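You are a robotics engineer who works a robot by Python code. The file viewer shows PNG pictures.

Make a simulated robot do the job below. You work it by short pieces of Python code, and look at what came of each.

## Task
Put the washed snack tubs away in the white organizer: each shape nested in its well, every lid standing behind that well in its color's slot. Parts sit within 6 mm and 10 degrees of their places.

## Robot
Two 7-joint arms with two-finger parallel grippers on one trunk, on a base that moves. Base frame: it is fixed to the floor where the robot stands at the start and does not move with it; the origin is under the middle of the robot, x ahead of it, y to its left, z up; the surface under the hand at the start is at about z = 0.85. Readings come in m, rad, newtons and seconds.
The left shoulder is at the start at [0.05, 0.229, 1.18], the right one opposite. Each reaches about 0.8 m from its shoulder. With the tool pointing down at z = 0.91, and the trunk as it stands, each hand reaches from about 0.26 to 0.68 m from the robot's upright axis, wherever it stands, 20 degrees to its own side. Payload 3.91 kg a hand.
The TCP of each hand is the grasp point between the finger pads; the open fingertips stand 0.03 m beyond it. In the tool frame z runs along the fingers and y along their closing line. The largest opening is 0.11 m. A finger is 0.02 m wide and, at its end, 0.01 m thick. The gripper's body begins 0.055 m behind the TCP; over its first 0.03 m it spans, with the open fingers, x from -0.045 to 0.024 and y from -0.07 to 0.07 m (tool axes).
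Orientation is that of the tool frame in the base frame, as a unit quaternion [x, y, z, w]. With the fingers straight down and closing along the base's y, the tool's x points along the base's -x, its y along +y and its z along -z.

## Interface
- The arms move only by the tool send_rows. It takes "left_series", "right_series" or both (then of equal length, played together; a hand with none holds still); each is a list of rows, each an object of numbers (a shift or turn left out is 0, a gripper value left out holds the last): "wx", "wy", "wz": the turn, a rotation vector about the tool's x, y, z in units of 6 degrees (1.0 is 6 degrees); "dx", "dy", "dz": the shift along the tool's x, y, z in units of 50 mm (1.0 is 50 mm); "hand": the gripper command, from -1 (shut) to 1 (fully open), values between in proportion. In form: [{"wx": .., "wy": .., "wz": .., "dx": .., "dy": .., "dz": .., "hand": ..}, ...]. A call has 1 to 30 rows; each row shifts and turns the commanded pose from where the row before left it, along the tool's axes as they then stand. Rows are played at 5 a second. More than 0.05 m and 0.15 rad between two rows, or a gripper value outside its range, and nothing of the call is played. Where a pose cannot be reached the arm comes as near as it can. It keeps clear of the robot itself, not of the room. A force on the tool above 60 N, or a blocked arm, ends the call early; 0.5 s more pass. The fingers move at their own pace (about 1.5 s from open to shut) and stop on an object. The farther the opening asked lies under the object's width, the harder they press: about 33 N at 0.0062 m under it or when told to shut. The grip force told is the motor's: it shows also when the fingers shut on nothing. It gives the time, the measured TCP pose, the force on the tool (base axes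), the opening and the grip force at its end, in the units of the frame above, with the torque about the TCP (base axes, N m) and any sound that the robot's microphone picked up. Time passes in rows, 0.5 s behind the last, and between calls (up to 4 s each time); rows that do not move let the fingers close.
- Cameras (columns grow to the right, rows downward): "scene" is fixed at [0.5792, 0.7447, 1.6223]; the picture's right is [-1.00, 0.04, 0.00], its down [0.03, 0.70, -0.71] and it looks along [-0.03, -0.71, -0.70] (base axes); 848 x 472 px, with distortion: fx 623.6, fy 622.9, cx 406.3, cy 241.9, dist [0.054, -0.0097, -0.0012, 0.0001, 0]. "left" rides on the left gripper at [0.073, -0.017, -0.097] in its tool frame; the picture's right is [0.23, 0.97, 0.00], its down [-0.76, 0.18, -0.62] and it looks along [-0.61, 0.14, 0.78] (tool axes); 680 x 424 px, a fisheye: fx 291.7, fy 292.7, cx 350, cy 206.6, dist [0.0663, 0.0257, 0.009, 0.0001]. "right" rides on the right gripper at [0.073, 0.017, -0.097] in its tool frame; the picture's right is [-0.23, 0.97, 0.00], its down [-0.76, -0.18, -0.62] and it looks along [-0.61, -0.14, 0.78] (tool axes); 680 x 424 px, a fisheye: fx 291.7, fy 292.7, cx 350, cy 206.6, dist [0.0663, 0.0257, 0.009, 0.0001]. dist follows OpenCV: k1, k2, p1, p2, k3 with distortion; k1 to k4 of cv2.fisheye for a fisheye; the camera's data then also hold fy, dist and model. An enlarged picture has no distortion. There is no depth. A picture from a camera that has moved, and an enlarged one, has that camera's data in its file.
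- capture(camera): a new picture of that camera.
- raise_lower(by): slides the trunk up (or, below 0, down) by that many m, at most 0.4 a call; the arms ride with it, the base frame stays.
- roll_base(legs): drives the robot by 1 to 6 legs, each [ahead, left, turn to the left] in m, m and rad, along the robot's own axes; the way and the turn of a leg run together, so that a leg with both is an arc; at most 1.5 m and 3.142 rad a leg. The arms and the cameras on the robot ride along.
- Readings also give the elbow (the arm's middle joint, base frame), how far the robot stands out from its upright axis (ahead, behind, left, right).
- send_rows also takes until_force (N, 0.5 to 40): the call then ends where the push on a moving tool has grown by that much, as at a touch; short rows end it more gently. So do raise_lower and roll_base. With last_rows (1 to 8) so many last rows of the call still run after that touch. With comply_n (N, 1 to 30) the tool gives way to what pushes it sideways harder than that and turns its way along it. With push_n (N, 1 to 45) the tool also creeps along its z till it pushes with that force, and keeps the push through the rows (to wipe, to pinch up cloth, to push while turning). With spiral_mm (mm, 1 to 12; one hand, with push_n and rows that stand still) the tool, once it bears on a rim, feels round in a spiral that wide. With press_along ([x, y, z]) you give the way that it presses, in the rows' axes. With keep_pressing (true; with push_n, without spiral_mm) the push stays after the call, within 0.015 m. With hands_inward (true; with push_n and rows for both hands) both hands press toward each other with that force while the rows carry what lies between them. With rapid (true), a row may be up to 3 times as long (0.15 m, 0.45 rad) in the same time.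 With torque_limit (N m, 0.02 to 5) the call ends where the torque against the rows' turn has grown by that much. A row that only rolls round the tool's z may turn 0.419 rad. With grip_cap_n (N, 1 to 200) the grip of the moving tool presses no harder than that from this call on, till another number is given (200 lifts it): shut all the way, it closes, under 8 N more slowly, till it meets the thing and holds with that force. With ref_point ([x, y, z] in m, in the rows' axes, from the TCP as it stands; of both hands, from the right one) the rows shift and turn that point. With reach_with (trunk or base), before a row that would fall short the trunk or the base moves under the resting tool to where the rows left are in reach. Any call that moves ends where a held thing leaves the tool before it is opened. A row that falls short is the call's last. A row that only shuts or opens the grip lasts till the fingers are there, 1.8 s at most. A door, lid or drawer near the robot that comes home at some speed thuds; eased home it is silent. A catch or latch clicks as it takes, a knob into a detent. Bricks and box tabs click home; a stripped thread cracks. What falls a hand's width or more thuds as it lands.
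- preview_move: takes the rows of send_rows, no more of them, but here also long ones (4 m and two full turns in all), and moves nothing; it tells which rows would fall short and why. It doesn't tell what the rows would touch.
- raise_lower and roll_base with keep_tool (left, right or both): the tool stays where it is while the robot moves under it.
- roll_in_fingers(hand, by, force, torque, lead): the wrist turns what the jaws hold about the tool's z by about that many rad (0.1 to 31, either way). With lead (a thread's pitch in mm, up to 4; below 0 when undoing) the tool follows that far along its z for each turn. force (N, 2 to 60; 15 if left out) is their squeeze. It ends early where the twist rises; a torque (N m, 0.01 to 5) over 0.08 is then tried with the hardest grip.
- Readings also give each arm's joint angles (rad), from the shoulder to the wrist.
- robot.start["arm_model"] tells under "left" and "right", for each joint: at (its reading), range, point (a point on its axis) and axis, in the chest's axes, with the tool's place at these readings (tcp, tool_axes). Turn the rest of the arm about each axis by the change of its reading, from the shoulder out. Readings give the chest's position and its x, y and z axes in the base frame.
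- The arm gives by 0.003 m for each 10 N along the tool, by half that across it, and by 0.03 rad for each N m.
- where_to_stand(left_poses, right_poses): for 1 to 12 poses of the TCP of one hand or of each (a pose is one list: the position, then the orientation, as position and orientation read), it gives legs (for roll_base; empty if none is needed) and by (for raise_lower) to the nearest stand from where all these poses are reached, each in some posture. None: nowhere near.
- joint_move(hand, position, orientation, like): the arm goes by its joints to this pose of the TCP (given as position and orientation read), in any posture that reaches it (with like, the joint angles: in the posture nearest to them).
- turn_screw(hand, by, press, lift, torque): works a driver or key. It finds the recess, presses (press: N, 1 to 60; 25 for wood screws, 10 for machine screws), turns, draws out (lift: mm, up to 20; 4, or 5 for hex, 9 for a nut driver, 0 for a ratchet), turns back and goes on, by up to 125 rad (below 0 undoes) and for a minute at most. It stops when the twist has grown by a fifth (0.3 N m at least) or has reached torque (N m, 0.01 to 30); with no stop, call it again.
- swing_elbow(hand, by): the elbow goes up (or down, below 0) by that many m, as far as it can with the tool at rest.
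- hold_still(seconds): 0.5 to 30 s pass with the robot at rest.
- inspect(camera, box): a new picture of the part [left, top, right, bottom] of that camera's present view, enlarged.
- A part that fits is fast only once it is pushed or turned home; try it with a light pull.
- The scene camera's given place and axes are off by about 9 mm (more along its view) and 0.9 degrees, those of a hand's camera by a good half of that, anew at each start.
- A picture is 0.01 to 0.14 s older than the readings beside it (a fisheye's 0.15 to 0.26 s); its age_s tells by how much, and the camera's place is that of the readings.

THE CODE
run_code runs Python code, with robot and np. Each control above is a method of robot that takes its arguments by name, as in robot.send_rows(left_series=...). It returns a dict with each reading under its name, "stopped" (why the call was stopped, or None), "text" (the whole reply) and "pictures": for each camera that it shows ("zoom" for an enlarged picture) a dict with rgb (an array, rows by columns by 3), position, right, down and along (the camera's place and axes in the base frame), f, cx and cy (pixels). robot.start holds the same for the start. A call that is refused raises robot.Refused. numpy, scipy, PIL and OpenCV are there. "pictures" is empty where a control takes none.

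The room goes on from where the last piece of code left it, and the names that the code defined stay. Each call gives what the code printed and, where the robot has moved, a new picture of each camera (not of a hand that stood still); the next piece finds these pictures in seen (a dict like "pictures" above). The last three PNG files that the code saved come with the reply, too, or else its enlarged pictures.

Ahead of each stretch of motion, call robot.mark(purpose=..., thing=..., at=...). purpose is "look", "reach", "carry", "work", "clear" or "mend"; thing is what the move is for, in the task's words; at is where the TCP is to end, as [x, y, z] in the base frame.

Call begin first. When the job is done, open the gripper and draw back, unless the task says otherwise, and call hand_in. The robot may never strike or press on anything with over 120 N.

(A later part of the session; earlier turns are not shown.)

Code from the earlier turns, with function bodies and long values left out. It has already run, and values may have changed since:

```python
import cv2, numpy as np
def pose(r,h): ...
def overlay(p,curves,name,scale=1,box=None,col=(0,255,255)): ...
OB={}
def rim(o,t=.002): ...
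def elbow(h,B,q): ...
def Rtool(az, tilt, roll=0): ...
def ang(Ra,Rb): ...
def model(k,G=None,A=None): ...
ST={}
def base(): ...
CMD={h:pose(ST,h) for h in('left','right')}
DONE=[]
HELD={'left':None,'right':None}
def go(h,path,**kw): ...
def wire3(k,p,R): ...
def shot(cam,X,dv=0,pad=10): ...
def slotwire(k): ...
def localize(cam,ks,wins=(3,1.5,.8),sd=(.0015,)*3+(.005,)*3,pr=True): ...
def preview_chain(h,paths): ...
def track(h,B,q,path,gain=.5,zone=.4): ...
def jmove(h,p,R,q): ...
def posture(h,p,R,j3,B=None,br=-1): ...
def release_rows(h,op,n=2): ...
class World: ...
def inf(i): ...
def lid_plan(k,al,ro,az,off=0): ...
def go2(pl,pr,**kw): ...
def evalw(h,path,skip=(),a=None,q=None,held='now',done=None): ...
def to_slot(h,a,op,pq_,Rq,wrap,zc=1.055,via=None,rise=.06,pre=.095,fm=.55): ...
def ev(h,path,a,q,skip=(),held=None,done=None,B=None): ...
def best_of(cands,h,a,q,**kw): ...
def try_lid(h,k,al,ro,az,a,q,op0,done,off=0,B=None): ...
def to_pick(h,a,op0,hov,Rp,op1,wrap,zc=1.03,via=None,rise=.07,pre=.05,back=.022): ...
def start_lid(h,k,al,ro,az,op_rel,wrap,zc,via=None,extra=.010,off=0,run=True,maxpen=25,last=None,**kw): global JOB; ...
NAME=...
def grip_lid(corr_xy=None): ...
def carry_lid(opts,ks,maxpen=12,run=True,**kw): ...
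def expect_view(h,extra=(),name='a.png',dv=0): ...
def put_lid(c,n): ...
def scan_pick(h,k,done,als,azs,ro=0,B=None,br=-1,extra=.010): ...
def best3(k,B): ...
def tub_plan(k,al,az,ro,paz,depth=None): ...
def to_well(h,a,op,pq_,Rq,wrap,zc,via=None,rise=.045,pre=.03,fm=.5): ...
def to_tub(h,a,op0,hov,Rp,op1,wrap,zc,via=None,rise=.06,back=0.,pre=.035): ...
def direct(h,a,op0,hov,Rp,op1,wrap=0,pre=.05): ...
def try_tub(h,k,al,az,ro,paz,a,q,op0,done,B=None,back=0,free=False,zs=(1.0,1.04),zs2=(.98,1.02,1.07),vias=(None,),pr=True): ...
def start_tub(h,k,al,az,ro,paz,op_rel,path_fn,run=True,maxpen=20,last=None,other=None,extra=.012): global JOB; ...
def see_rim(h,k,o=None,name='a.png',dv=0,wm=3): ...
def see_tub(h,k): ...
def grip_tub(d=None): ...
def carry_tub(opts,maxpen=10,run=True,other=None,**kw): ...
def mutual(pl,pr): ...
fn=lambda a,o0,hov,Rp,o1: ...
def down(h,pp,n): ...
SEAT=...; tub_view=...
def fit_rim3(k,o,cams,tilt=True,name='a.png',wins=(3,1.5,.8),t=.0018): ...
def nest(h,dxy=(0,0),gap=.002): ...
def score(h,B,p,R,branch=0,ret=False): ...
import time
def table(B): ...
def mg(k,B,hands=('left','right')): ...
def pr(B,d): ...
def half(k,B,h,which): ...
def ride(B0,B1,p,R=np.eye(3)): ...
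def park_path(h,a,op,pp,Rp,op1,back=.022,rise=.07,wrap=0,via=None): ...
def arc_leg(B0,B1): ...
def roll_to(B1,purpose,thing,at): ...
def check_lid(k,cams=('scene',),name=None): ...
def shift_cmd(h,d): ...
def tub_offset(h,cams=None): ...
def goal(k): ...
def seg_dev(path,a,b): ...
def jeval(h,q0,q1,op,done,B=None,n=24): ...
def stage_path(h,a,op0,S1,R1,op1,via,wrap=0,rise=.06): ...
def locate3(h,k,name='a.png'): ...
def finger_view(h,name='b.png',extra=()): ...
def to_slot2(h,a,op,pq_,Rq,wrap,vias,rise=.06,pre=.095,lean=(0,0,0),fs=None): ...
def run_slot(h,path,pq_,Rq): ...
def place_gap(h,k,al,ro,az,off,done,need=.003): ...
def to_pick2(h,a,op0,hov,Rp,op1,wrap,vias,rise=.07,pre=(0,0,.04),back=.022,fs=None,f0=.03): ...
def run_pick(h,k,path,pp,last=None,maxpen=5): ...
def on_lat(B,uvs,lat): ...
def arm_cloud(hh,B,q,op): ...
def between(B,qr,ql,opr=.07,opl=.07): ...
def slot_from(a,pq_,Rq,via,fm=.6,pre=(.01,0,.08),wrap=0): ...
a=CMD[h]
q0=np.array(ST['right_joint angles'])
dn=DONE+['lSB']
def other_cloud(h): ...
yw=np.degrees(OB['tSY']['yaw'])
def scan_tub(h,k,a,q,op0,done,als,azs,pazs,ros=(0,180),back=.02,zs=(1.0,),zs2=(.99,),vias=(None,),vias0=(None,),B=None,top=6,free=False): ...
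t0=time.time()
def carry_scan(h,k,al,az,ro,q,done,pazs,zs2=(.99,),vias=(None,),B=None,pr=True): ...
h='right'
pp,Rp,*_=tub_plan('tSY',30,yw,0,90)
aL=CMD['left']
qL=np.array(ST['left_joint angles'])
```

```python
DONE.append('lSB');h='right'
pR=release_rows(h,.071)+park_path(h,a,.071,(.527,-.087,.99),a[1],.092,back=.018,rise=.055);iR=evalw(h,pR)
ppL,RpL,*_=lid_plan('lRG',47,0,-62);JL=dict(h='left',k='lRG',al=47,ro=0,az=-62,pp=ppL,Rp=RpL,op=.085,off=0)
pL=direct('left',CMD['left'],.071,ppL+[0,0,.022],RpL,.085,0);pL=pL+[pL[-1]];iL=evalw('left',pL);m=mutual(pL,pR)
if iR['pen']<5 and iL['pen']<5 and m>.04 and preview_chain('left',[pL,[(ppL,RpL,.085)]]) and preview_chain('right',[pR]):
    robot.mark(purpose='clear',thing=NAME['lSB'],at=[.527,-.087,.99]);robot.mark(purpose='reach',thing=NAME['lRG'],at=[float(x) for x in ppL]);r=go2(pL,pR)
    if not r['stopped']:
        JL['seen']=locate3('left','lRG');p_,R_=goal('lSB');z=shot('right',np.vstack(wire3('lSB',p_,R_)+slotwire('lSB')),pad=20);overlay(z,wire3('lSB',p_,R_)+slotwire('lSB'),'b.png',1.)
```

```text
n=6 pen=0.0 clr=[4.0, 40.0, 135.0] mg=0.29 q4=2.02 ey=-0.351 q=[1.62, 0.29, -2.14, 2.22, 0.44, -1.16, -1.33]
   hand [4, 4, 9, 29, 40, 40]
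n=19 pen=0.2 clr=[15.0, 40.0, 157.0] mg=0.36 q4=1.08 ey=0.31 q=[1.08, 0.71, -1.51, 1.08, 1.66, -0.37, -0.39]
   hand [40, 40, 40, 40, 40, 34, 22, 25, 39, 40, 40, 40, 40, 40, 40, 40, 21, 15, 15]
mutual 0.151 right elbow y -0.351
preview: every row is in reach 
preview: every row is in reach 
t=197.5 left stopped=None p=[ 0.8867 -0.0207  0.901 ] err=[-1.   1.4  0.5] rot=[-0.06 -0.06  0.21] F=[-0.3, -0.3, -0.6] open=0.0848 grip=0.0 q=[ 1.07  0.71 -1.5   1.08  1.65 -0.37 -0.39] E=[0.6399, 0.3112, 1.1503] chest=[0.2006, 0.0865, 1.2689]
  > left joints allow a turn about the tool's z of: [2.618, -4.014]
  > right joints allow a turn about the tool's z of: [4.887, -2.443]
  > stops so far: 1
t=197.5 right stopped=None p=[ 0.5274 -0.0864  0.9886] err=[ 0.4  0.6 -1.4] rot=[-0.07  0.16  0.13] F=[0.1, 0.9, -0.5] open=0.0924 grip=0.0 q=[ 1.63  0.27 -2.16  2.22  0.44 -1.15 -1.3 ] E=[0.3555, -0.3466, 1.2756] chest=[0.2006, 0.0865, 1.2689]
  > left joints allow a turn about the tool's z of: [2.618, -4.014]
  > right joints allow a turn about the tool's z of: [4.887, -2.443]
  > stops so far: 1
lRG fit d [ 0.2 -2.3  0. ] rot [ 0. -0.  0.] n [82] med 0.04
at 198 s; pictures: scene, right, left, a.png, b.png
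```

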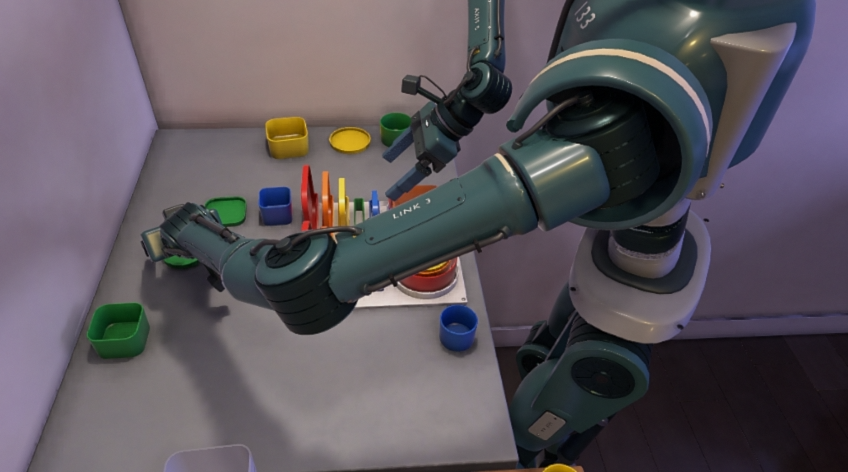

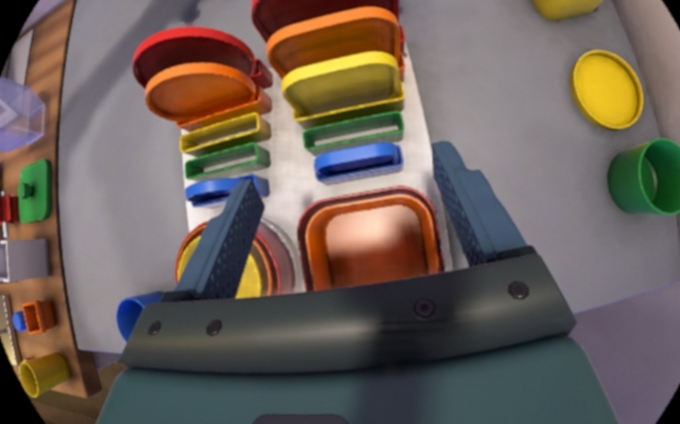

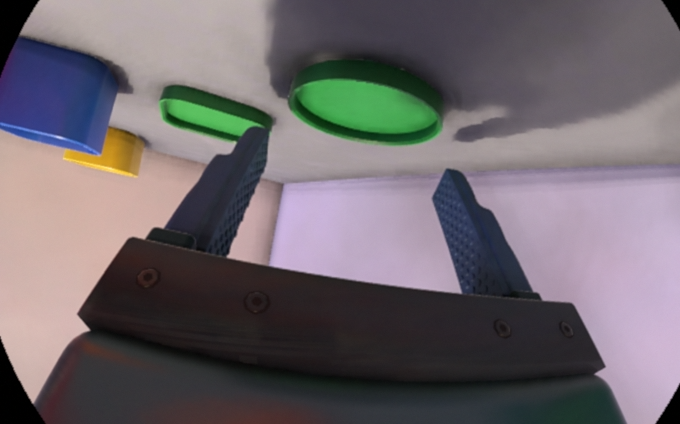

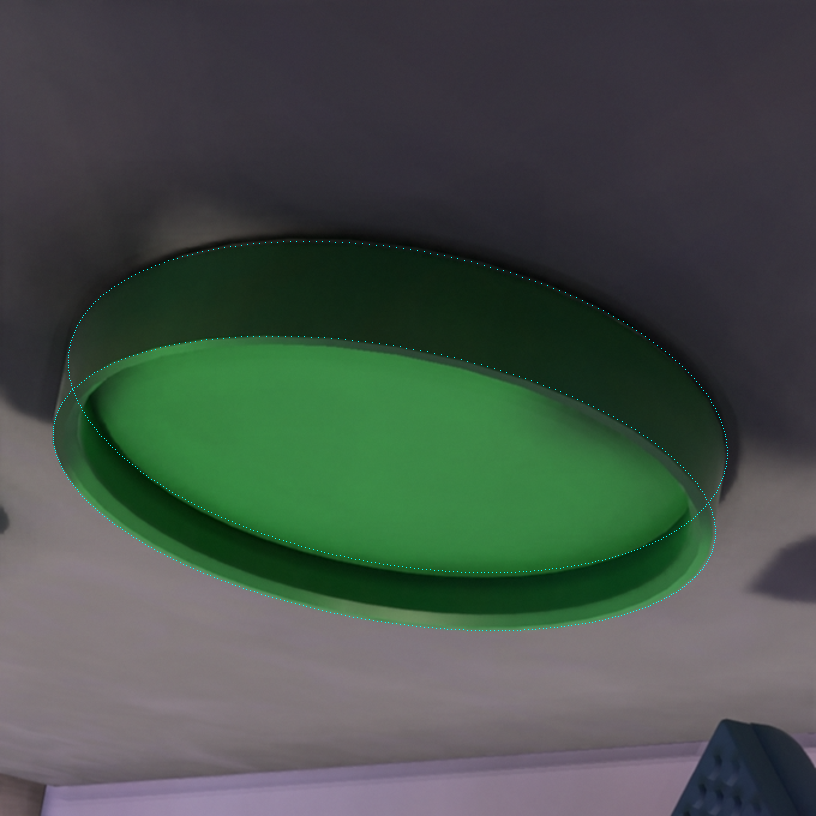

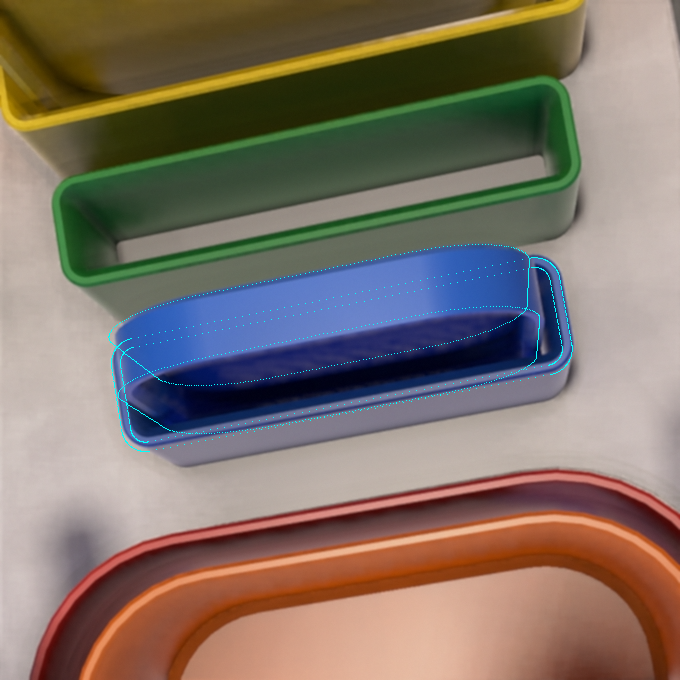

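```python
dv=localize('right',['sSG','sRG','sRY'])
for k in('tSR','tSO'): fit_rim3(k,SEAT[k],[('right',dv)],tilt=False,name='b.png' if k=='tSO' else None)
h='right';pp,Rp,tp,tR,pq_,Rq,up_=tub_plan('tSY',30,yw,0,90);S2=pp+[0,0,.045];qt=posture(h,S2,Rp,-.65);print(qt.round(2));q1=np.array(ST['right_joint angles'])
jp=jeval(h,q1,qt,.092,DONE,n=20)
JR=dict(h=h,k='tSY',al=30,ro=0,az=yw,paz=90,pp=pp,Rp=Rp,op=.092,Rq=Rq,up=up_)
carry_scan(h,'tSY',30,yw,0,qt,DONE,(90,),zs2=(1.0,1.02,1.04),vias=(None,(.58,-.24),(.6,-.2)));
```

```text
localize right [-0.3  0.1  0.1] [ 0.18 -0.15  0.14] [128, 103, 160] med 0.09
tSR rim off [-0.1  0.7 -0.2] rot [0.  0.  0.5] [47]
tSO rim off [-0.2 -1.   1.2] rot [-0.  0. -0.] [66]
[ 1.01  0.13 -0.66  0.81  0.79 -1.16 -0.36]
  jmove clr [29, 31, 33, 36, 38, 40, 40, 40, 40, 40, 40, 40, 40, 40, 40, 40, 40, 40, 40, 31] other 152 ey -0.345 dev,zmin,zmax,len [0.171 0.962 1.096 0.52 ]
    paz 90 n=16 pen=0.1 clr=[32.0, 4.0, 238.0] mg=0.31 q4=0.69 ey=-0.34 q=[0.68, 0.4, -0.92, 1.89, 1.27, -1.64, -0.94] opt=(0, 1.0, (0.58, -0.24)) [ 0.23 -0.32  1.04]
at 198 s; pictures: b.png
```

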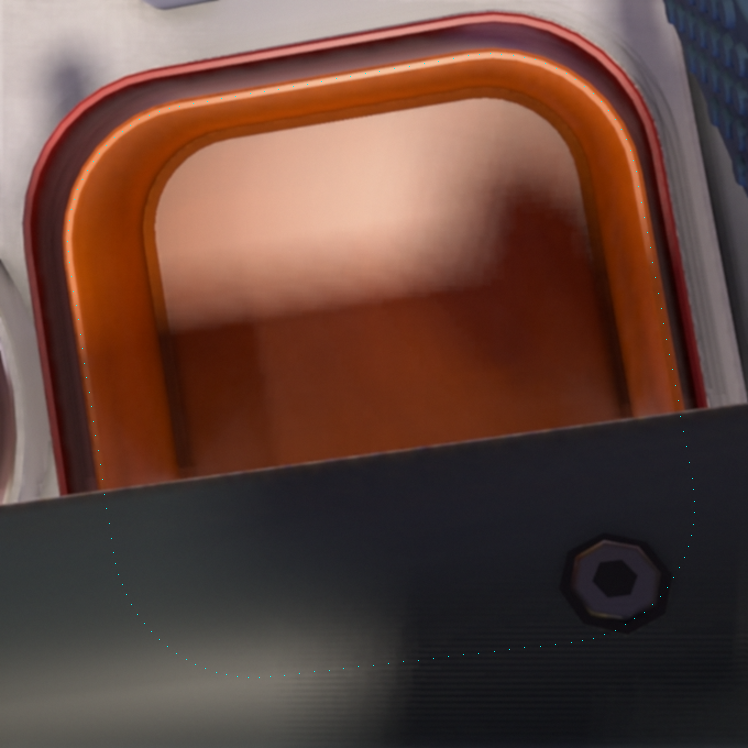

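```python
SEAT['tSO']['y']-=.001;SEAT['tSO']['z']+=.0007
robot.mark(purpose='reach',thing=NAME['tSY'],at=[float(x) for x in pp]);r=jmove(h,S2,Rp,qt);JOB=JR
if not r['stopped']:
    see_tub(h,'tSY');finger_view(h,extra=[rim(model('tSY'),.0018)[0]])
    pm,Rm=pose(r,'left');print('left',((pm-CMD['left'][0])*1000).round(1))
```

```text
t=200.6 right stopped=None p=[ 0.7374 -0.3413  0.9626] err=[ 1.  -0.7  1. ] rot=[-0.08 -0.    0.01] F=[0.3, -0.9, 0.2] open=0.0924 grip=0.1 q=[ 1.    0.12 -0.64  0.81  0.78 -1.17 -0.37] E=[0.3489, -0.2923, 1.1142] chest=[0.2005, 0.0864, 1.2689]
  > stops so far: 1
tSY right rim d [-0.8  1.6  1. ] yaw 9.3 n 153 med 0.05
left [-1.1  1.3  0.6]
at 201 s; pictures: scene, right, a.png, b.png
```

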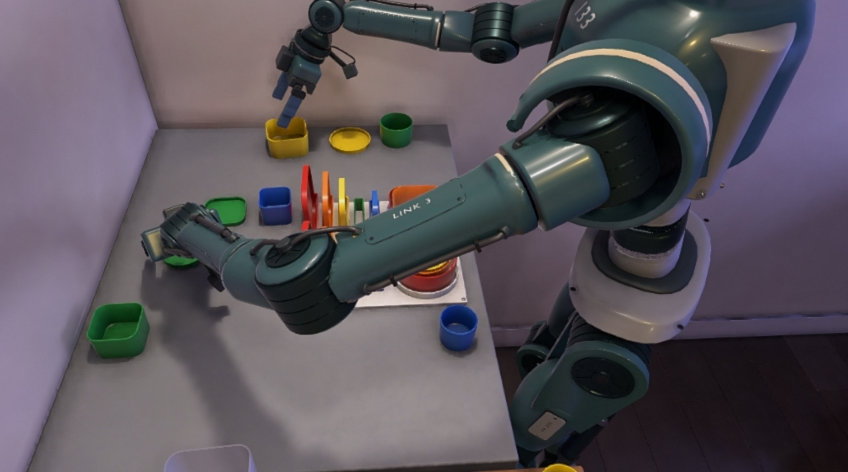

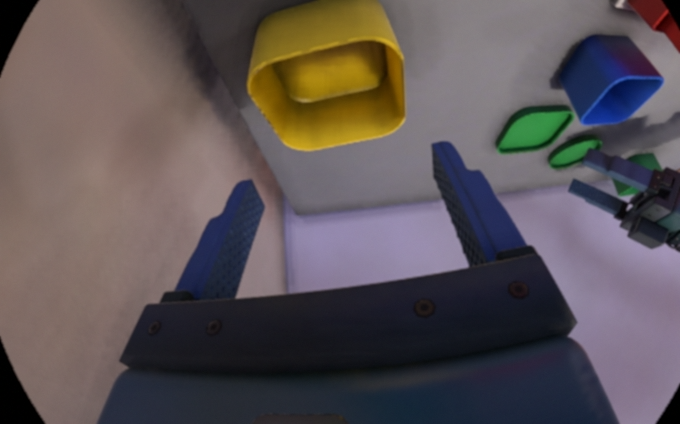

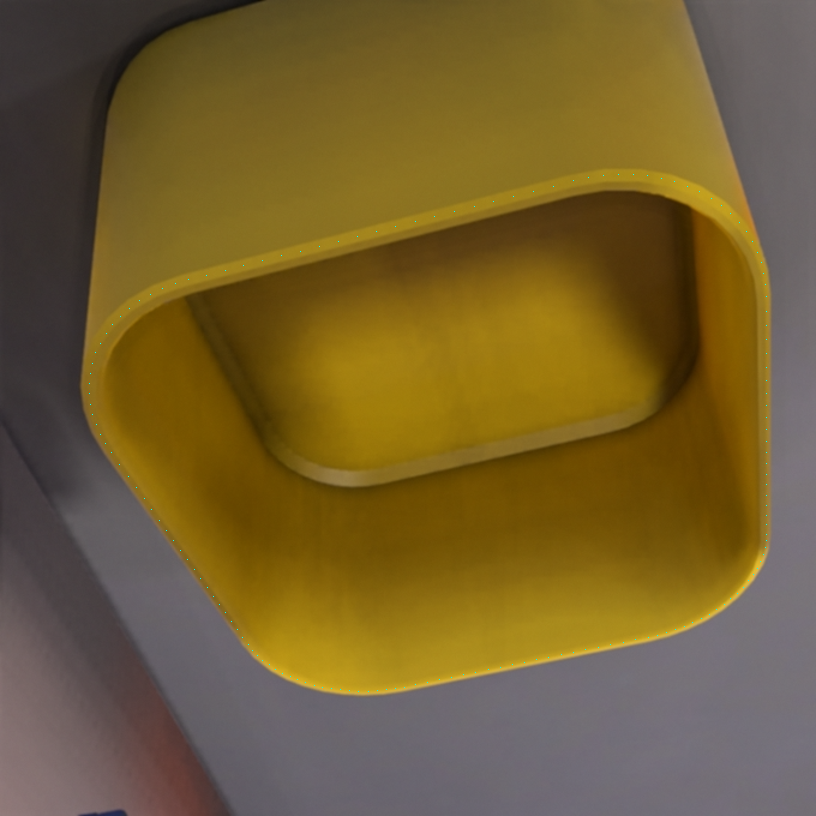

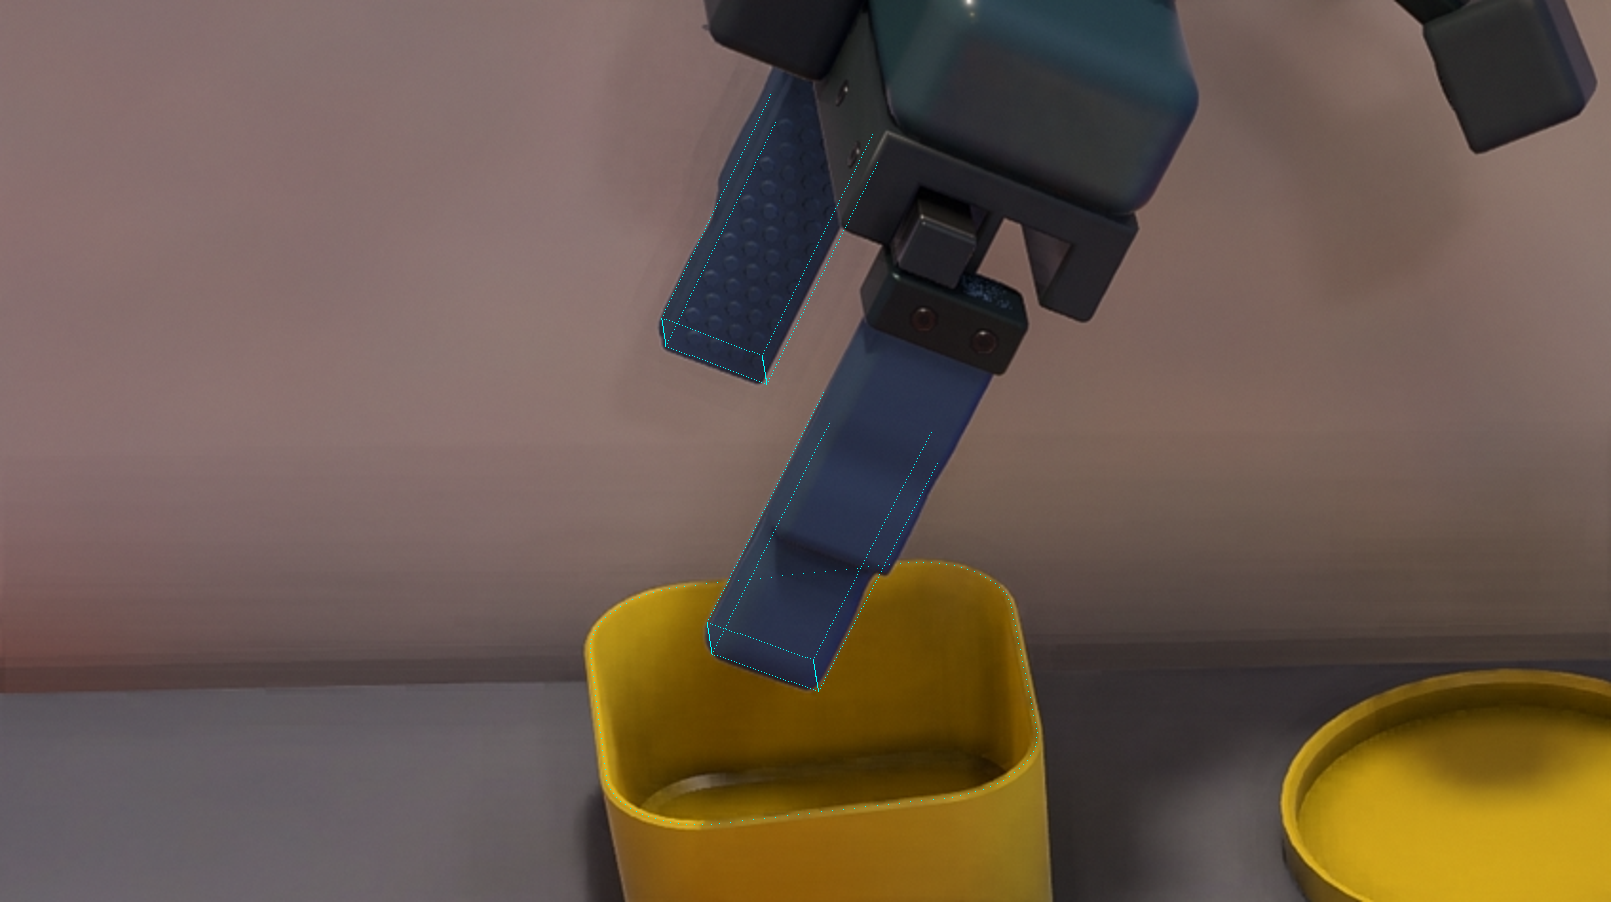

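```python
shift_cmd('right',[.7,-1.0,0]);ok=grip_tub(np.zeros(3));print(ok)
if ok:
    ok=carry_tub([(0,zc,v) for zc in(1.0,1.01) for v in((.58,-.24),(.59,-.23))],maxpen=4)
    if ok: tub_view('right')
```

```text
t=203.1 right stopped=None p=[ 0.7357 -0.3396  0.9159] err=[-0.7  1.  -0.7] rot=[-0.12  0.11  0.12] F=[0.8, 0.9, 0.6] open=0.0924 grip=0.1 q=[ 0.97  0.08 -0.64  0.68  0.78 -1.05 -0.44] E=[0.3524, -0.2833, 1.1053] chest=[0.2006, 0.0865, 1.2689]
  > right joints allow a turn about the tool's z of: [3.665, -2.618]
  > stops so far: 1
t=203.8 right stopped=None p=[ 0.7358 -0.3395  0.9161] err=[-0.6  1.1 -0.5] rot=[-0.22 -0.01  0.09] F=[1.1, -1.4, 0.0] open=0.0787 grip=33.0 q=[ 0.97  0.08 -0.64  0.68  0.78 -1.05 -0.44] E=[0.3524, -0.2833, 1.1053] chest=[0.2006, 0.0865, 1.2689]
  > right joints allow a turn about the tool's z of: [3.665, -2.618]
  > stops so far: 1
True
n=16 pen=0.0 clr=[32.0, 4.0, 239.0] mg=0.31 q4=0.69 ey=-0.338 q=[0.68, 0.4, -0.92, 1.89, 1.27, -1.65, -0.94] opt=(0, 1.01, (0.58, -0.24))
preview: every row is in reach 
t=207.4 right stopped=None p=[ 0.4919 -0.0954  0.9809] err=[-0.8  0.6  0.2] rot=[0.08 0.03 0.15] F=[0.5, 0.2, -0.8] open=0.0787 grip=32.6 q=[ 0.63  0.36 -0.86  1.9   1.23 -1.7  -0.95] E=[0.2412, -0.3132, 1.0393] chest=[0.2006, 0.0864, 1.2689]
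  > right joints allow a turn about the tool's z of: [4.014, -2.094]
  > stops so far: 1
at 207 s; pictures: scene, right, a.png
```

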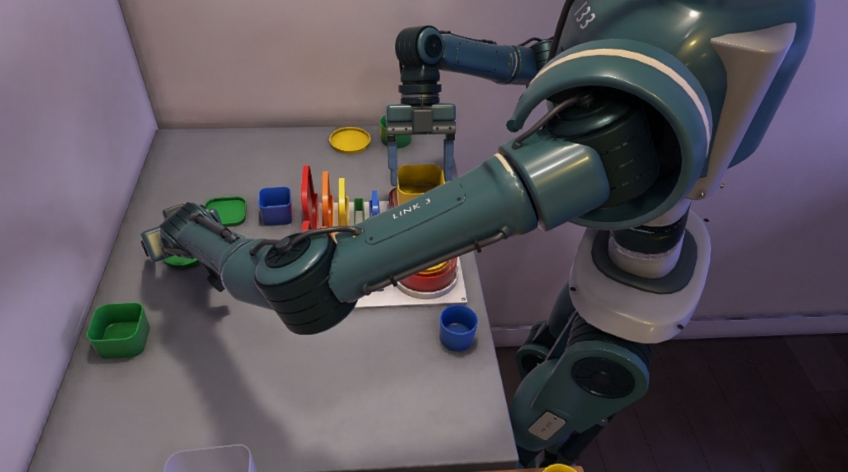

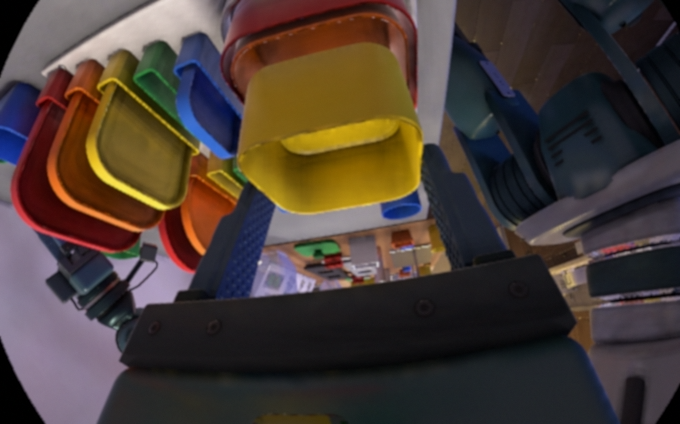

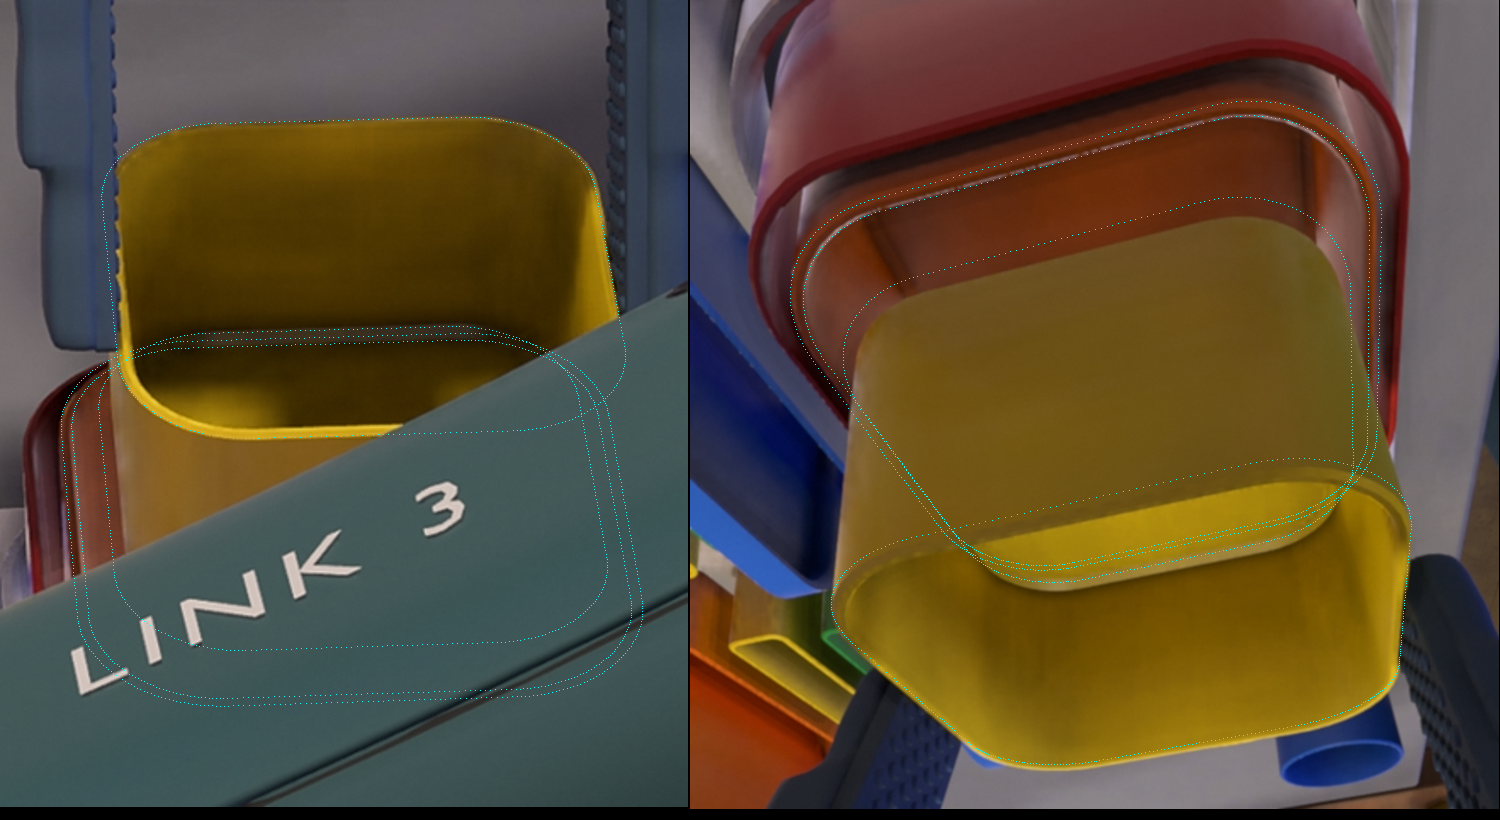

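```python
r=nest('right',(.0002,-.0005));tub_view('right',name='b.png')
JOB=JL;robot.mark(purpose='reach',thing=NAME['lRG'],at=[float(x) for x in JL['pp']])
shift_cmd('left',[-.3,1.9,.3]);ok=grip_lid((0,0));print(ok)
```

```text
lower 0.0412
t=209.6 right stopped=None p=[ 0.4921 -0.0947  0.9394] err=[-0.8  1.8 -0.1] rot=[-0.    0.15  0.01] F=[1.0, 0.1, -0.4] open=0.0787 grip=32.9 q=[ 0.58  0.38 -0.9   1.84  1.18 -1.62 -1.03] E=[0.2269, -0.3073, 1.0291] chest=[0.2006, 0.0864, 1.2689]
  > right joints allow a turn about the tool's z of: [4.189, -1.92]
  > stops so far: 1
t=211.1 left stopped=None p=[ 0.8873 -0.0231  0.8793] err=[-0.4 -1.   0.8] rot=[-0.06 -0.06  0.21] F=[-0.4, 0.9, -0.2] open=0.0848 grip=0.0 q=[ 1.02  0.66 -1.45  1.    1.7  -0.36 -0.49] E=[0.6392, 0.299, 1.1358] chest=[0.2006, 0.0865, 1.2689]
  > left joints allow a turn about the tool's z of: [2.443, -4.189]
  > stops so far: 1
t=212.1 left stopped=None p=[ 0.8874 -0.0231  0.8793] err=[-0.3 -1.   0.8] rot=[-0.06 -0.06  0.21] F=[-0.6, 0.0, 0.1] open=0.0718 grip=32.6 q=[ 1.02  0.66 -1.45  1.    1.7  -0.36 -0.49] E=[0.6392, 0.299, 1.1358] chest=[0.2006, 0.0865, 1.2689]
  > left joints allow a turn about the tool's z of: [2.443, -4.189]
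  > stops so far: 1
lRG fit d [-0.1  0.7  0.1] rot [ 0.1 -0.1 -0. ] n [54] med 0.05
in tool frame [11.1  0.3 30.1] axis [-0.732 -0.002 -0.681] xaxis [-0.681 -0.     0.732]
world diff [-0.1  0.7  0.1]
True
at 212 s; pictures: scene, right, left, b.png, a.png
```

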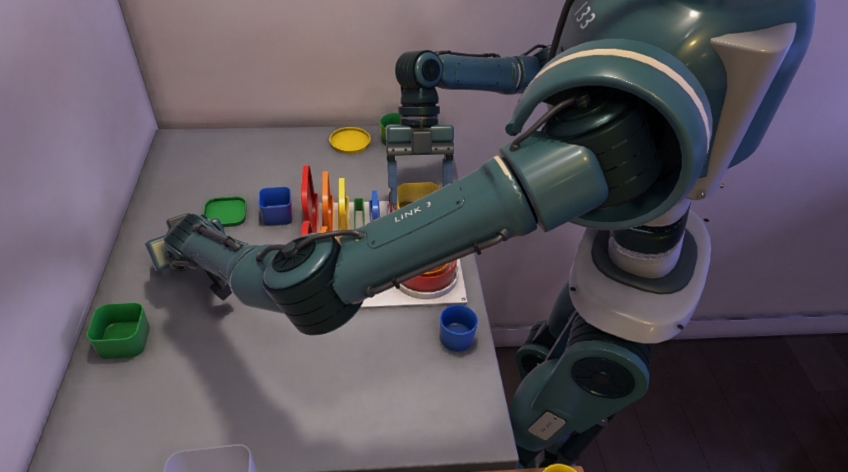

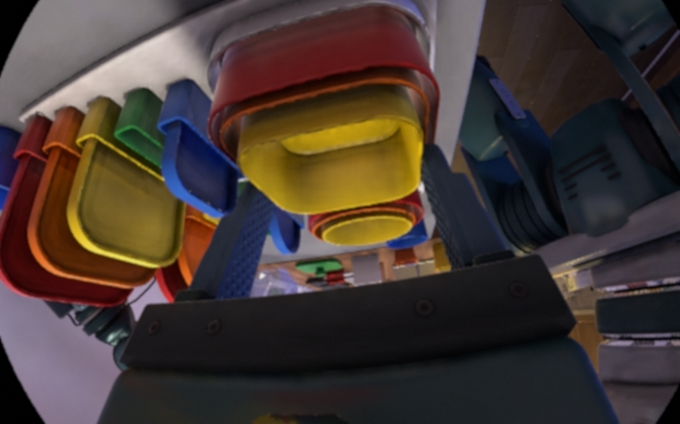

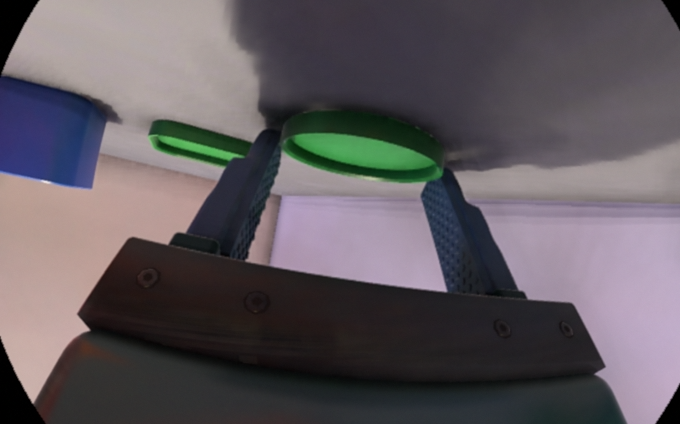

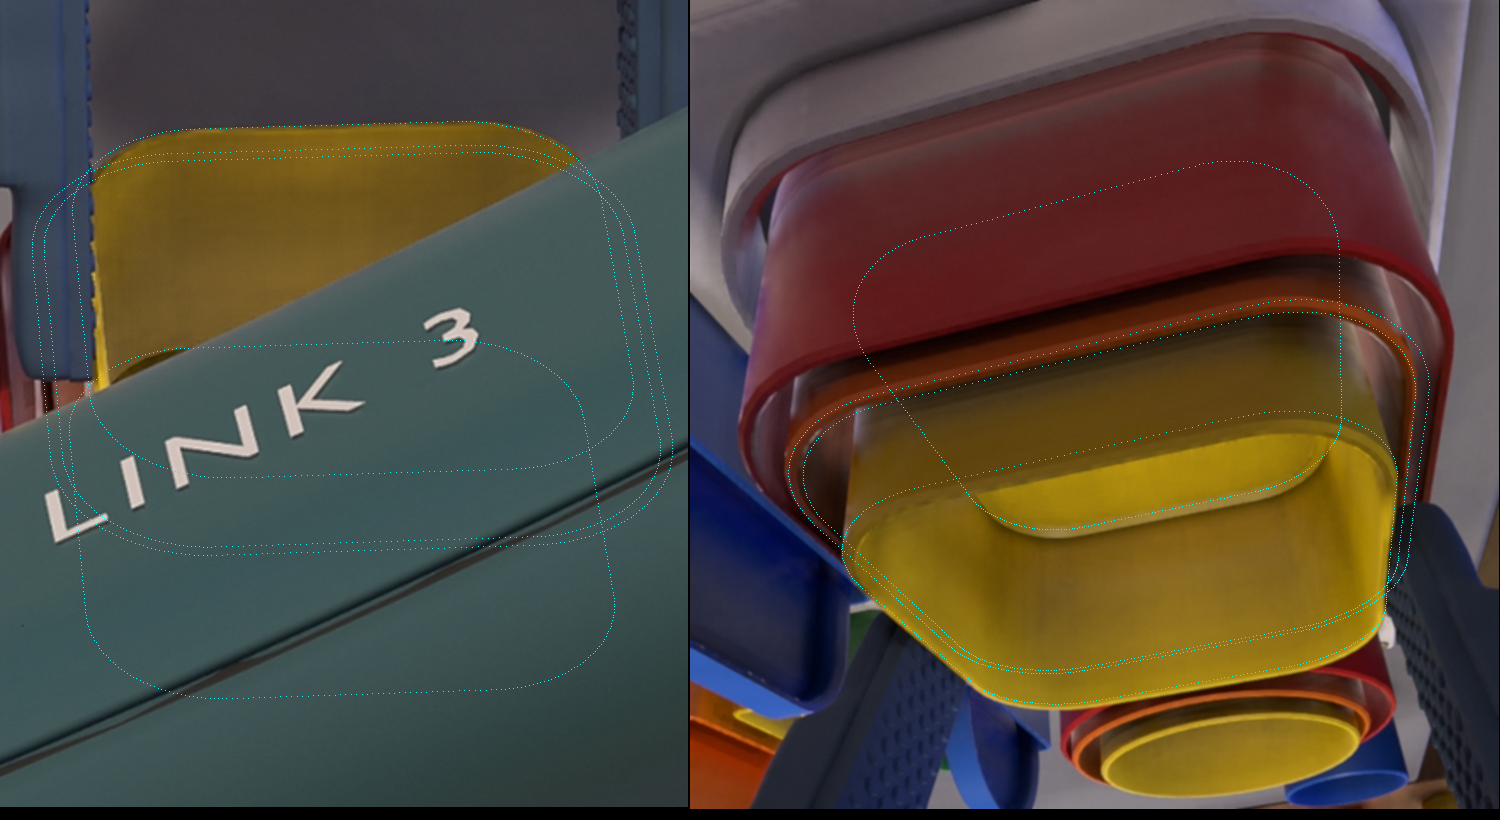

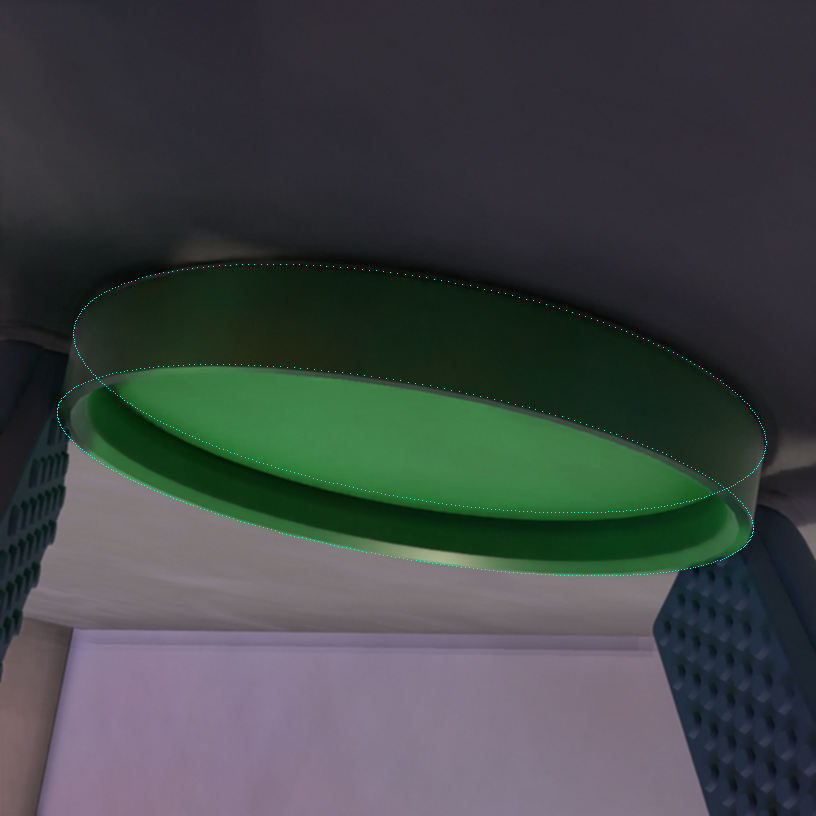

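```python
HELD['right']=None;dn=DONE+['tSY'];h='right';a=CMD[h];q0=np.array(ST['right_joint angles'])
NO_OTHER=True;oRG=scan_tub(h,'tRG',a,q0,.091,dn+['lRG'],(18,28),(-60,-45,-30,-15,0),(45,70,95),ros=(0,),back=0,zs=(1.0,),zs2=(1.0,1.02),top=5);NO_OTHER=False
JOB=JL;DONE.append('tSY');NO_OTHER=True
for pre in(.07,.08): carry_lid([(0,zc,v) for zc in(1.05,1.07) for v in(None,(.74,.03))],[],run=False,pre=pre)
NO_OTHER=False
```

```text
(18, -60, 0) pick n=25 pen=1741.3 clr=[-22.0, 40.0, 7819.0] mg=0.26 q4=1.73 ey=-0.397 q=[0.8, 0.68, -1.02, 1.73, 0.7, -1.6, 1.35] opt=(0, 1.0, None)
   (18, -45, 0) pick n=23 pen=1435.4 clr=[-19.0, 40.0, 7821.0] mg=0.28 q4=1.75 ey=-0.393 q=[0.71, 0.69, -0.9, 1.75, 0.69, -1.55, 1.04] opt=(0, 1.0, None)
   (18, -30, 0) pick n=21 pen=1164.3 clr=[-15.0, 40.0, 7822.0] mg=0.29 q4=1.76 ey=-0.39 q=[0.65, 0.7, -0.81, 1.76, 0.72, -1.5, 0.73] opt=(0, 1.0, None)
   (18, -15, 0) pick n=19 pen=975.9 clr=[-13.0, 40.0, 7824.0] mg=0.29 q4=1.75 ey=-0.388 q=[0.61, 0.7, -0.75, 1.75, 0.78, -1.46, 0.42] opt=(0, 1.0, None)
   (18, 0, 0) pick n=17 pen=839.8 clr=[-13.0, 40.0, 7825.0] mg=0.3 q4=1.73 ey=-0.387 q=[0.6, 0.71, -0.71, 1.73, 0.87, -1.44, 0.11] opt=(0, 1.0, None)
   (28, -60, 0) pick n=25 pen=1545.9 clr=[-18.0, 40.0, 7819.0] mg=0.25 q4=1.82 ey=-0.392 q=[0.73, 0.68, -1.02, 1.82, 0.47, -1.6, 1.42] opt=(0, 1.0, None)
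   (28, -45, 0) pick n=23 pen=1106.8 clr=[-11.0, 40.0, 7821.0] mg=0.28 q4=1.84 ey=-0.386 q=[0.58, 0.69, -0.84, 1.87, 0.45, -1.51, 1.08] opt=(0, 1.0, None)
   (28, -30, 0) pick n=21 pen=751.6 clr=[-6.0, 40.0, 7824.0] mg=0.3 q4=1.84 ey=-0.38 q=[0.48, 0.69, -0.69, 1.88, 0.51, -1.41, 0.74] opt=(0, 1.0, None)
   (28, -15, 0) pick n=19 pen=576.9 clr=[-3.0, 40.0, 7825.0] mg=0.31 q4=1.84 ey=-0.377 q=[0.43, 0.7, -0.6, 1.87, 0.64, -1.33, 0.4] opt=(0, 1.0, None)
   (28, 0, 0) pick n=17 pen=507.7 clr=[-3.0, 40.0, 7827.0] mg=0.31 q4=1.82 ey=-0.377 q=[0.42, 0.72, -0.55, 1.82, 0.81, -1.29, 0.06] opt=(0, 1.0, None)
n=24 pen=0.7 clr=[18.0, 4.0, 7304.0] mg=0.13 q4=1.02 ey=0.174 q=[1.53, 0.29, -2.29, 2.23, 0.69, -1.72, -0.43] opt=(0, 1.07, None)
n=24 pen=1.1 clr=[18.0, 4.0, 7304.0] mg=0.12 q4=1.03 ey=0.172 q=[1.53, 0.29, -2.3, 2.23, 0.7, -1.72, -0.43] opt=(0, 1.07, None)
at 212 s; pictures: none, as the robot has not moved
```

```python
h='right';NO_OTHER=True
pR=release_rows(h,.091)+park_path(h,a,.091,a[0]+[0,-.01,.055],a[1],.082,back=0,rise=.04);iR=evalw(h,pR)
for al,az in((25,-30),(25,-10),(25,15),(20,-45)):
    pp,Rp,*_=tub_plan('tRG',al,az,0,0)
    for j3 in(-.45,-.25):
        qh=posture(h,pp+[0,0,.035],Rp,j3);print(al,az,qh.round(2),elbow(h,base(),qh).round(3),'clr',round(World(h,['tRG'],DONE).clr(pp,Rp,.08,elbow(h,base(),qh))[0]*1000))
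        jeval(h,iR['q'],qh,.082,DONE,n=12);carry_scan(h,'tRG',al,az,0,qh,DONE+['lRG'],(65,90),zs2=(1.0,1.015))
NO_OTHER=False
```

```text
n=5 pen=0.0 clr=[3.0, 40.0, 7829.0] mg=0.32 q4=1.83 ey=-0.328 q=[0.69, 0.41, -0.87, 1.9, 1.29, -1.69, -0.94]
   hand [2, 8, 21, 40, 40]
25 -30 [ 0.4   0.51 -0.45  1.87  0.43 -1.6   0.53] [ 0.164 -0.322  1.022] clr 27
  jmove clr [40, 40, 40, 39, 40, 40, 40, 37, 30, 37, 28, 26] other 7837 ey -0.328 dev,zmin,zmax,len [0.03  0.952 0.989 0.266]
    paz 65 n=18 pen=0.0 clr=[33.0, 4.0, 7742.0] mg=0.3 q4=1.83 ey=-0.327 q=[0.68, 0.14, -1.19, 2.02, 0.85, -1.61, -0.16] opt=(0, 1.0, None) [ 0.27 -0.26  1.02]
    paz 90 n=21 pen=0.0 clr=[33.0, 4.0, 7726.0] mg=0.33 q4=1.83 ey=-0.333 q=[0.77, 0.12, -1.19, 1.89, 1.09, -1.62, -0.6] opt=(0, 1.0, None) [ 0.3  -0.26  1.04]
25 -30 [ 0.32  0.3  -0.25  1.87  0.26 -1.68  0.31] [ 0.181 -0.267  0.992] clr 27
  jmove clr [40, 40, 40, 40, 40, 40, 40, 40, 40, 40, 34, 26] other 7834 ey -0.323 dev,zmin,zmax,len [0.045 0.952 0.992 0.277]
    paz 65 n=18 pen=0.0 clr=[33.0, 4.0, 7742.0] mg=0.2 q4=1.83 ey=-0.274 q=[0.61, 0.11, -1.13, 2.02, 0.8, -1.66, -0.21] opt=(0, 1.0, None) [ 0.26 -0.25  1.01]
    paz 90 n=21 pen=0.0 clr=[33.0, 4.0, 7726.0] mg=0.22 q4=1.83 ey=-0.293 q=[0.74, 0.11, -1.16, 1.89, 1.07, -1.65, -0.62] opt=(0, 1.0, None) [ 0.29 -0.26  1.03]
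25 -10 [ 0.41  0.6  -0.45  1.85  0.66 -1.49  0.19] [ 0.149 -0.341  1.036] clr 25
  jmove clr [40, 40, 40, 40, 39, 38, 37, 36, 30, 33, 28, 24] other 7840 ey -0.341 dev,zmin,zmax,len [0.026 0.952 0.99  0.265]
    paz 65 n=15 pen=0.0 clr=[29.0, 4.0, 7742.0] mg=0.3 q4=1.8 ey=-0.345 q=[0.68, 0.14, -1.19, 2.02, 0.85, -1.61, -0.16] opt=(0, 1.015, None) [ 0.27 -0.26  1.02]
    paz 90 n=18 pen=0.1 clr=[26.0, 4.0, 7726.0] mg=0.32 q4=1.8 ey=-0.348 q=[0.77, 0.12, -1.19, 1.89, 1.09, -1.61, -0.6] opt=(0, 1.015, None) [ 0.3  -0.26  1.04]
25 -10 [ 0.33  0.4  -0.25  1.85  0.51 -1.61  0.02] [ 0.166 -0.293  1.003] clr 25
  jmove clr [40, 40, 40, 40, 40, 40, 40, 40, 40, 37, 32, 24] other 7837 ey -0.325 dev,zmin,zmax,len [0.038 0.952 0.993 0.272]
    paz 65 n=15 pen=0.0 clr=[31.0, 4.0, 7743.0] mg=0.23 q4=1.8 ey=-0.296 q=[0.6, 0.11, -1.12, 2.02, 0.79, -1.68, -0.22] opt=(0, 1.0, None) [ 0.26 -0.24  1.01]
    paz 90 n=18 pen=0.0 clr=[31.0, 4.0, 7726.0] mg=0.26 q4=1.81 ey=-0.303 q=[0.73, 0.11, -1.15, 1.89, 1.06, -1.66, -0.62] opt=(0, 1.0, None) [ 0.29 -0.26  1.03]
25 15 [ 0.45  0.65 -0.44  1.76  0.92 -1.45 -0.29] [ 0.148 -0.356  1.05 ] clr 6
  jmove clr [40, 40, 38, 35, 33, 30, 28, 26, 24, 21, 19, 6] other 7841 ey -0.356 dev,zmin,zmax,len [0.023 0.952 0.99  0.265]
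    paz 65 n=15 pen=1.7 clr=[6.0, 4.0, 7742.0] mg=0.3 q4=1.71 ey=-0.357 q=[0.65, 0.13, -1.16, 2.02, 0.83, -1.64, -0.18] opt=(0, 1.0, None) [ 0.27 -0.25  1.02]
    paz 90 n=15 pen=3.3 clr=[6.0, 4.0, 7727.0] mg=0.3 q4=1.71 ey=-0.358 q=[0.75, 0.11, -1.17, 1.89, 1.07, -1.64, -0.61] opt=(0, 1.0, None) [ 0.29 -0.26  1.03]
25 15 [ 0.38  0.47 -0.24  1.76  0.77 -1.59 -0.42] [ 0.165 -0.316  1.018] clr 6
  jmove clr [40, 40, 40, 40, 40, 40, 40, 40, 40, 35, 20, 6] other 7839 ey -0.327 dev,zmin,zmax,len [0.033 0.952 0.993 0.27 ]
    paz 65 n=15 pen=0.5 clr=[6.0, 4.0, 7742.0] mg=0.24 q4=1.71 ey=-0.317 q=[0.6, 0.11, -1.12, 2.02, 0.79, -1.68, -0.22] opt=(0, 1.0, None) [ 0.26 -0.24  1.01]
    paz 90 n=15 pen=0.6 clr=[6.0, 4.0, 7727.0] mg=0.24 q4=1.71 ey=-0.319 q=[0.71, 0.1, -1.14, 1.89, 1.05, -1.67, -0.63] opt=(0, 1.0, None) [ 0.29 -0.25  1.03]
20 -45 [ 0.46  0.42 -0.45  1.8   0.35 -1.75  0.74] [ 0.193 -0.311  1.02 ] clr 31
  jmove clr [40, 40, 40, 40, 40, 40, 40, 36, 32, 39, 29, 27] other 7835 ey -0.327 dev,zmin,zmax,len [0.032 0.952 0.989 0.269]
    paz 65 n=20 pen=0.0 clr=[36.0, 4.0, 7723.0] mg=0.18 q4=1.76 ey=-0.326 q=[0.81, 0.12, -1.29, 1.98, 0.92, -1.61, -0.06] opt=(0, 1.0, None) [ 0.3  -0.27  1.05]
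    paz 90 n=23 pen=0.0 clr=[36.0, 4.0, 7711.0] mg=0.2 q4=1.76 ey=-0.337 q=[0.87, 0.1, -1.29, 1.88, 1.11, -1.61, -0.52] opt=(0, 1.0, None) [ 0.32 -0.27  1.06]
20 -45 [ 0.38  0.22 -0.25  1.8   0.14 -1.81  0.52] [ 0.211 -0.256  0.994] clr 31
  jmove clr [40, 40, 40, 40, 40, 40, 40, 40, 40, 40, 34, 27] other 7832 ey -0.322 dev,zmin,zmax,len [0.05  0.952 0.992 0.283]
    paz 65 n=20 pen=7.9 clr=[36.0, 4.0, 7723.0] mg=0.07 q4=1.76 ey=-0.273 q=[0.73, 0.09, -1.22, 1.98, 0.86, -1.68, -0.12] opt=(0, 1.0, None) [ 0.29 -0.25  1.03]
    paz 90 n=23 pen=4.1 clr=[36.0, 4.0, 7711.0] mg=0.09 q4=1.76 ey=-0.297 q=[0.83, 0.09, -1.26, 1.88, 1.08, -1.65, -0.54] opt=(0, 1.0, None) [ 0.31 -0.26  1.05]
at 212 s; pictures: none, as the robot has not moved
```

```python
h='right';pp,Rp,tp,tR,pq_,Rq,up_=tub_plan('tRG',25,-20,0,72);JR=dict(h=h,k='tRG',al=25,ro=0,az=-20,paz=72,pp=pp,Rp=Rp,op=.081,Rq=Rq,up=up_)
pR=release_rows(h,.091)+park_path(h,a,.091,a[0]+[0,-.01,.055],a[1],.081,back=0,rise=.04)
if preview_chain(h,[pR]):
    robot.mark(purpose='clear',thing=NAME['tSY'],at=[float(x) for x in pR[-1][0]]);r=go(h,pR)
    S2=pp+[0,0,.033];qt=posture(h,S2,Rp,-.36);q1=np.array(ST['right_joint angles']);jp=jeval(h,q1,qt,.081,DONE,n=14)
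    fit_rim3('tSY',SEAT['tSY'],[('right',0)],tilt=False,name='c.png')
    W=World(h,[],DONE)
    if not r['stopped'] and min(W.clr(p,R,.081)[0] for p,R,_ in jp)>.015:
        robot.mark(purpose='reach',thing=NAME['tRG'],at=[float(x) for x in pp]);r=jmove(h,S2,Rp,qt);JOB=JR;see_tub(h,'tRG')
```

```text
preview: every row is in reach 
t=213.8 right stopped=None p=[ 0.4921 -0.1056  0.9946] err=[-0.8  0.9  0.1] rot=[ 0.08 -0.09 -0.05] F=[0.4, -0.7, 0.6] open=0.0811 grip=0.1 q=[ 0.66  0.38 -0.84  1.91  1.27 -1.72 -0.95] E=[0.2429, -0.3197, 1.0452] chest=[0.2006, 0.0865, 1.2689]
  > right joints allow a turn about the tool's z of: [4.014, -2.094]
  > stops so far: 1
  jmove clr [40, 40, 40, 40, 40, 40, 40, 40, 40, 34, 31, 35, 27, 25] other 291 ey -0.32 dev,zmin,zmax,len [0.031 0.95  0.991 0.269]
tSY rim off [-1.4  0.7  3. ] rot [-0.  0.  0.] [117]
t=215.8 right stopped=None p=[ 0.5161 -0.3593  0.9486] err=[ 0.5 -0.2 -1.4] rot=[ 0.28 -0.16  0.01] F=[-0.5, -0.2, 0.1] open=0.0811 grip=0.1 q=[ 0.35  0.47 -0.35  1.87  0.48 -1.58  0.28] E=[0.1579, -0.3089, 1.016] chest=[0.2006, 0.0865, 1.2689]
  > stops so far: 1
tRG right rim d [1.4 0.2 0.2]  n 97 med 0.14
at 216 s; pictures: scene, right, c.png, a.png
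```

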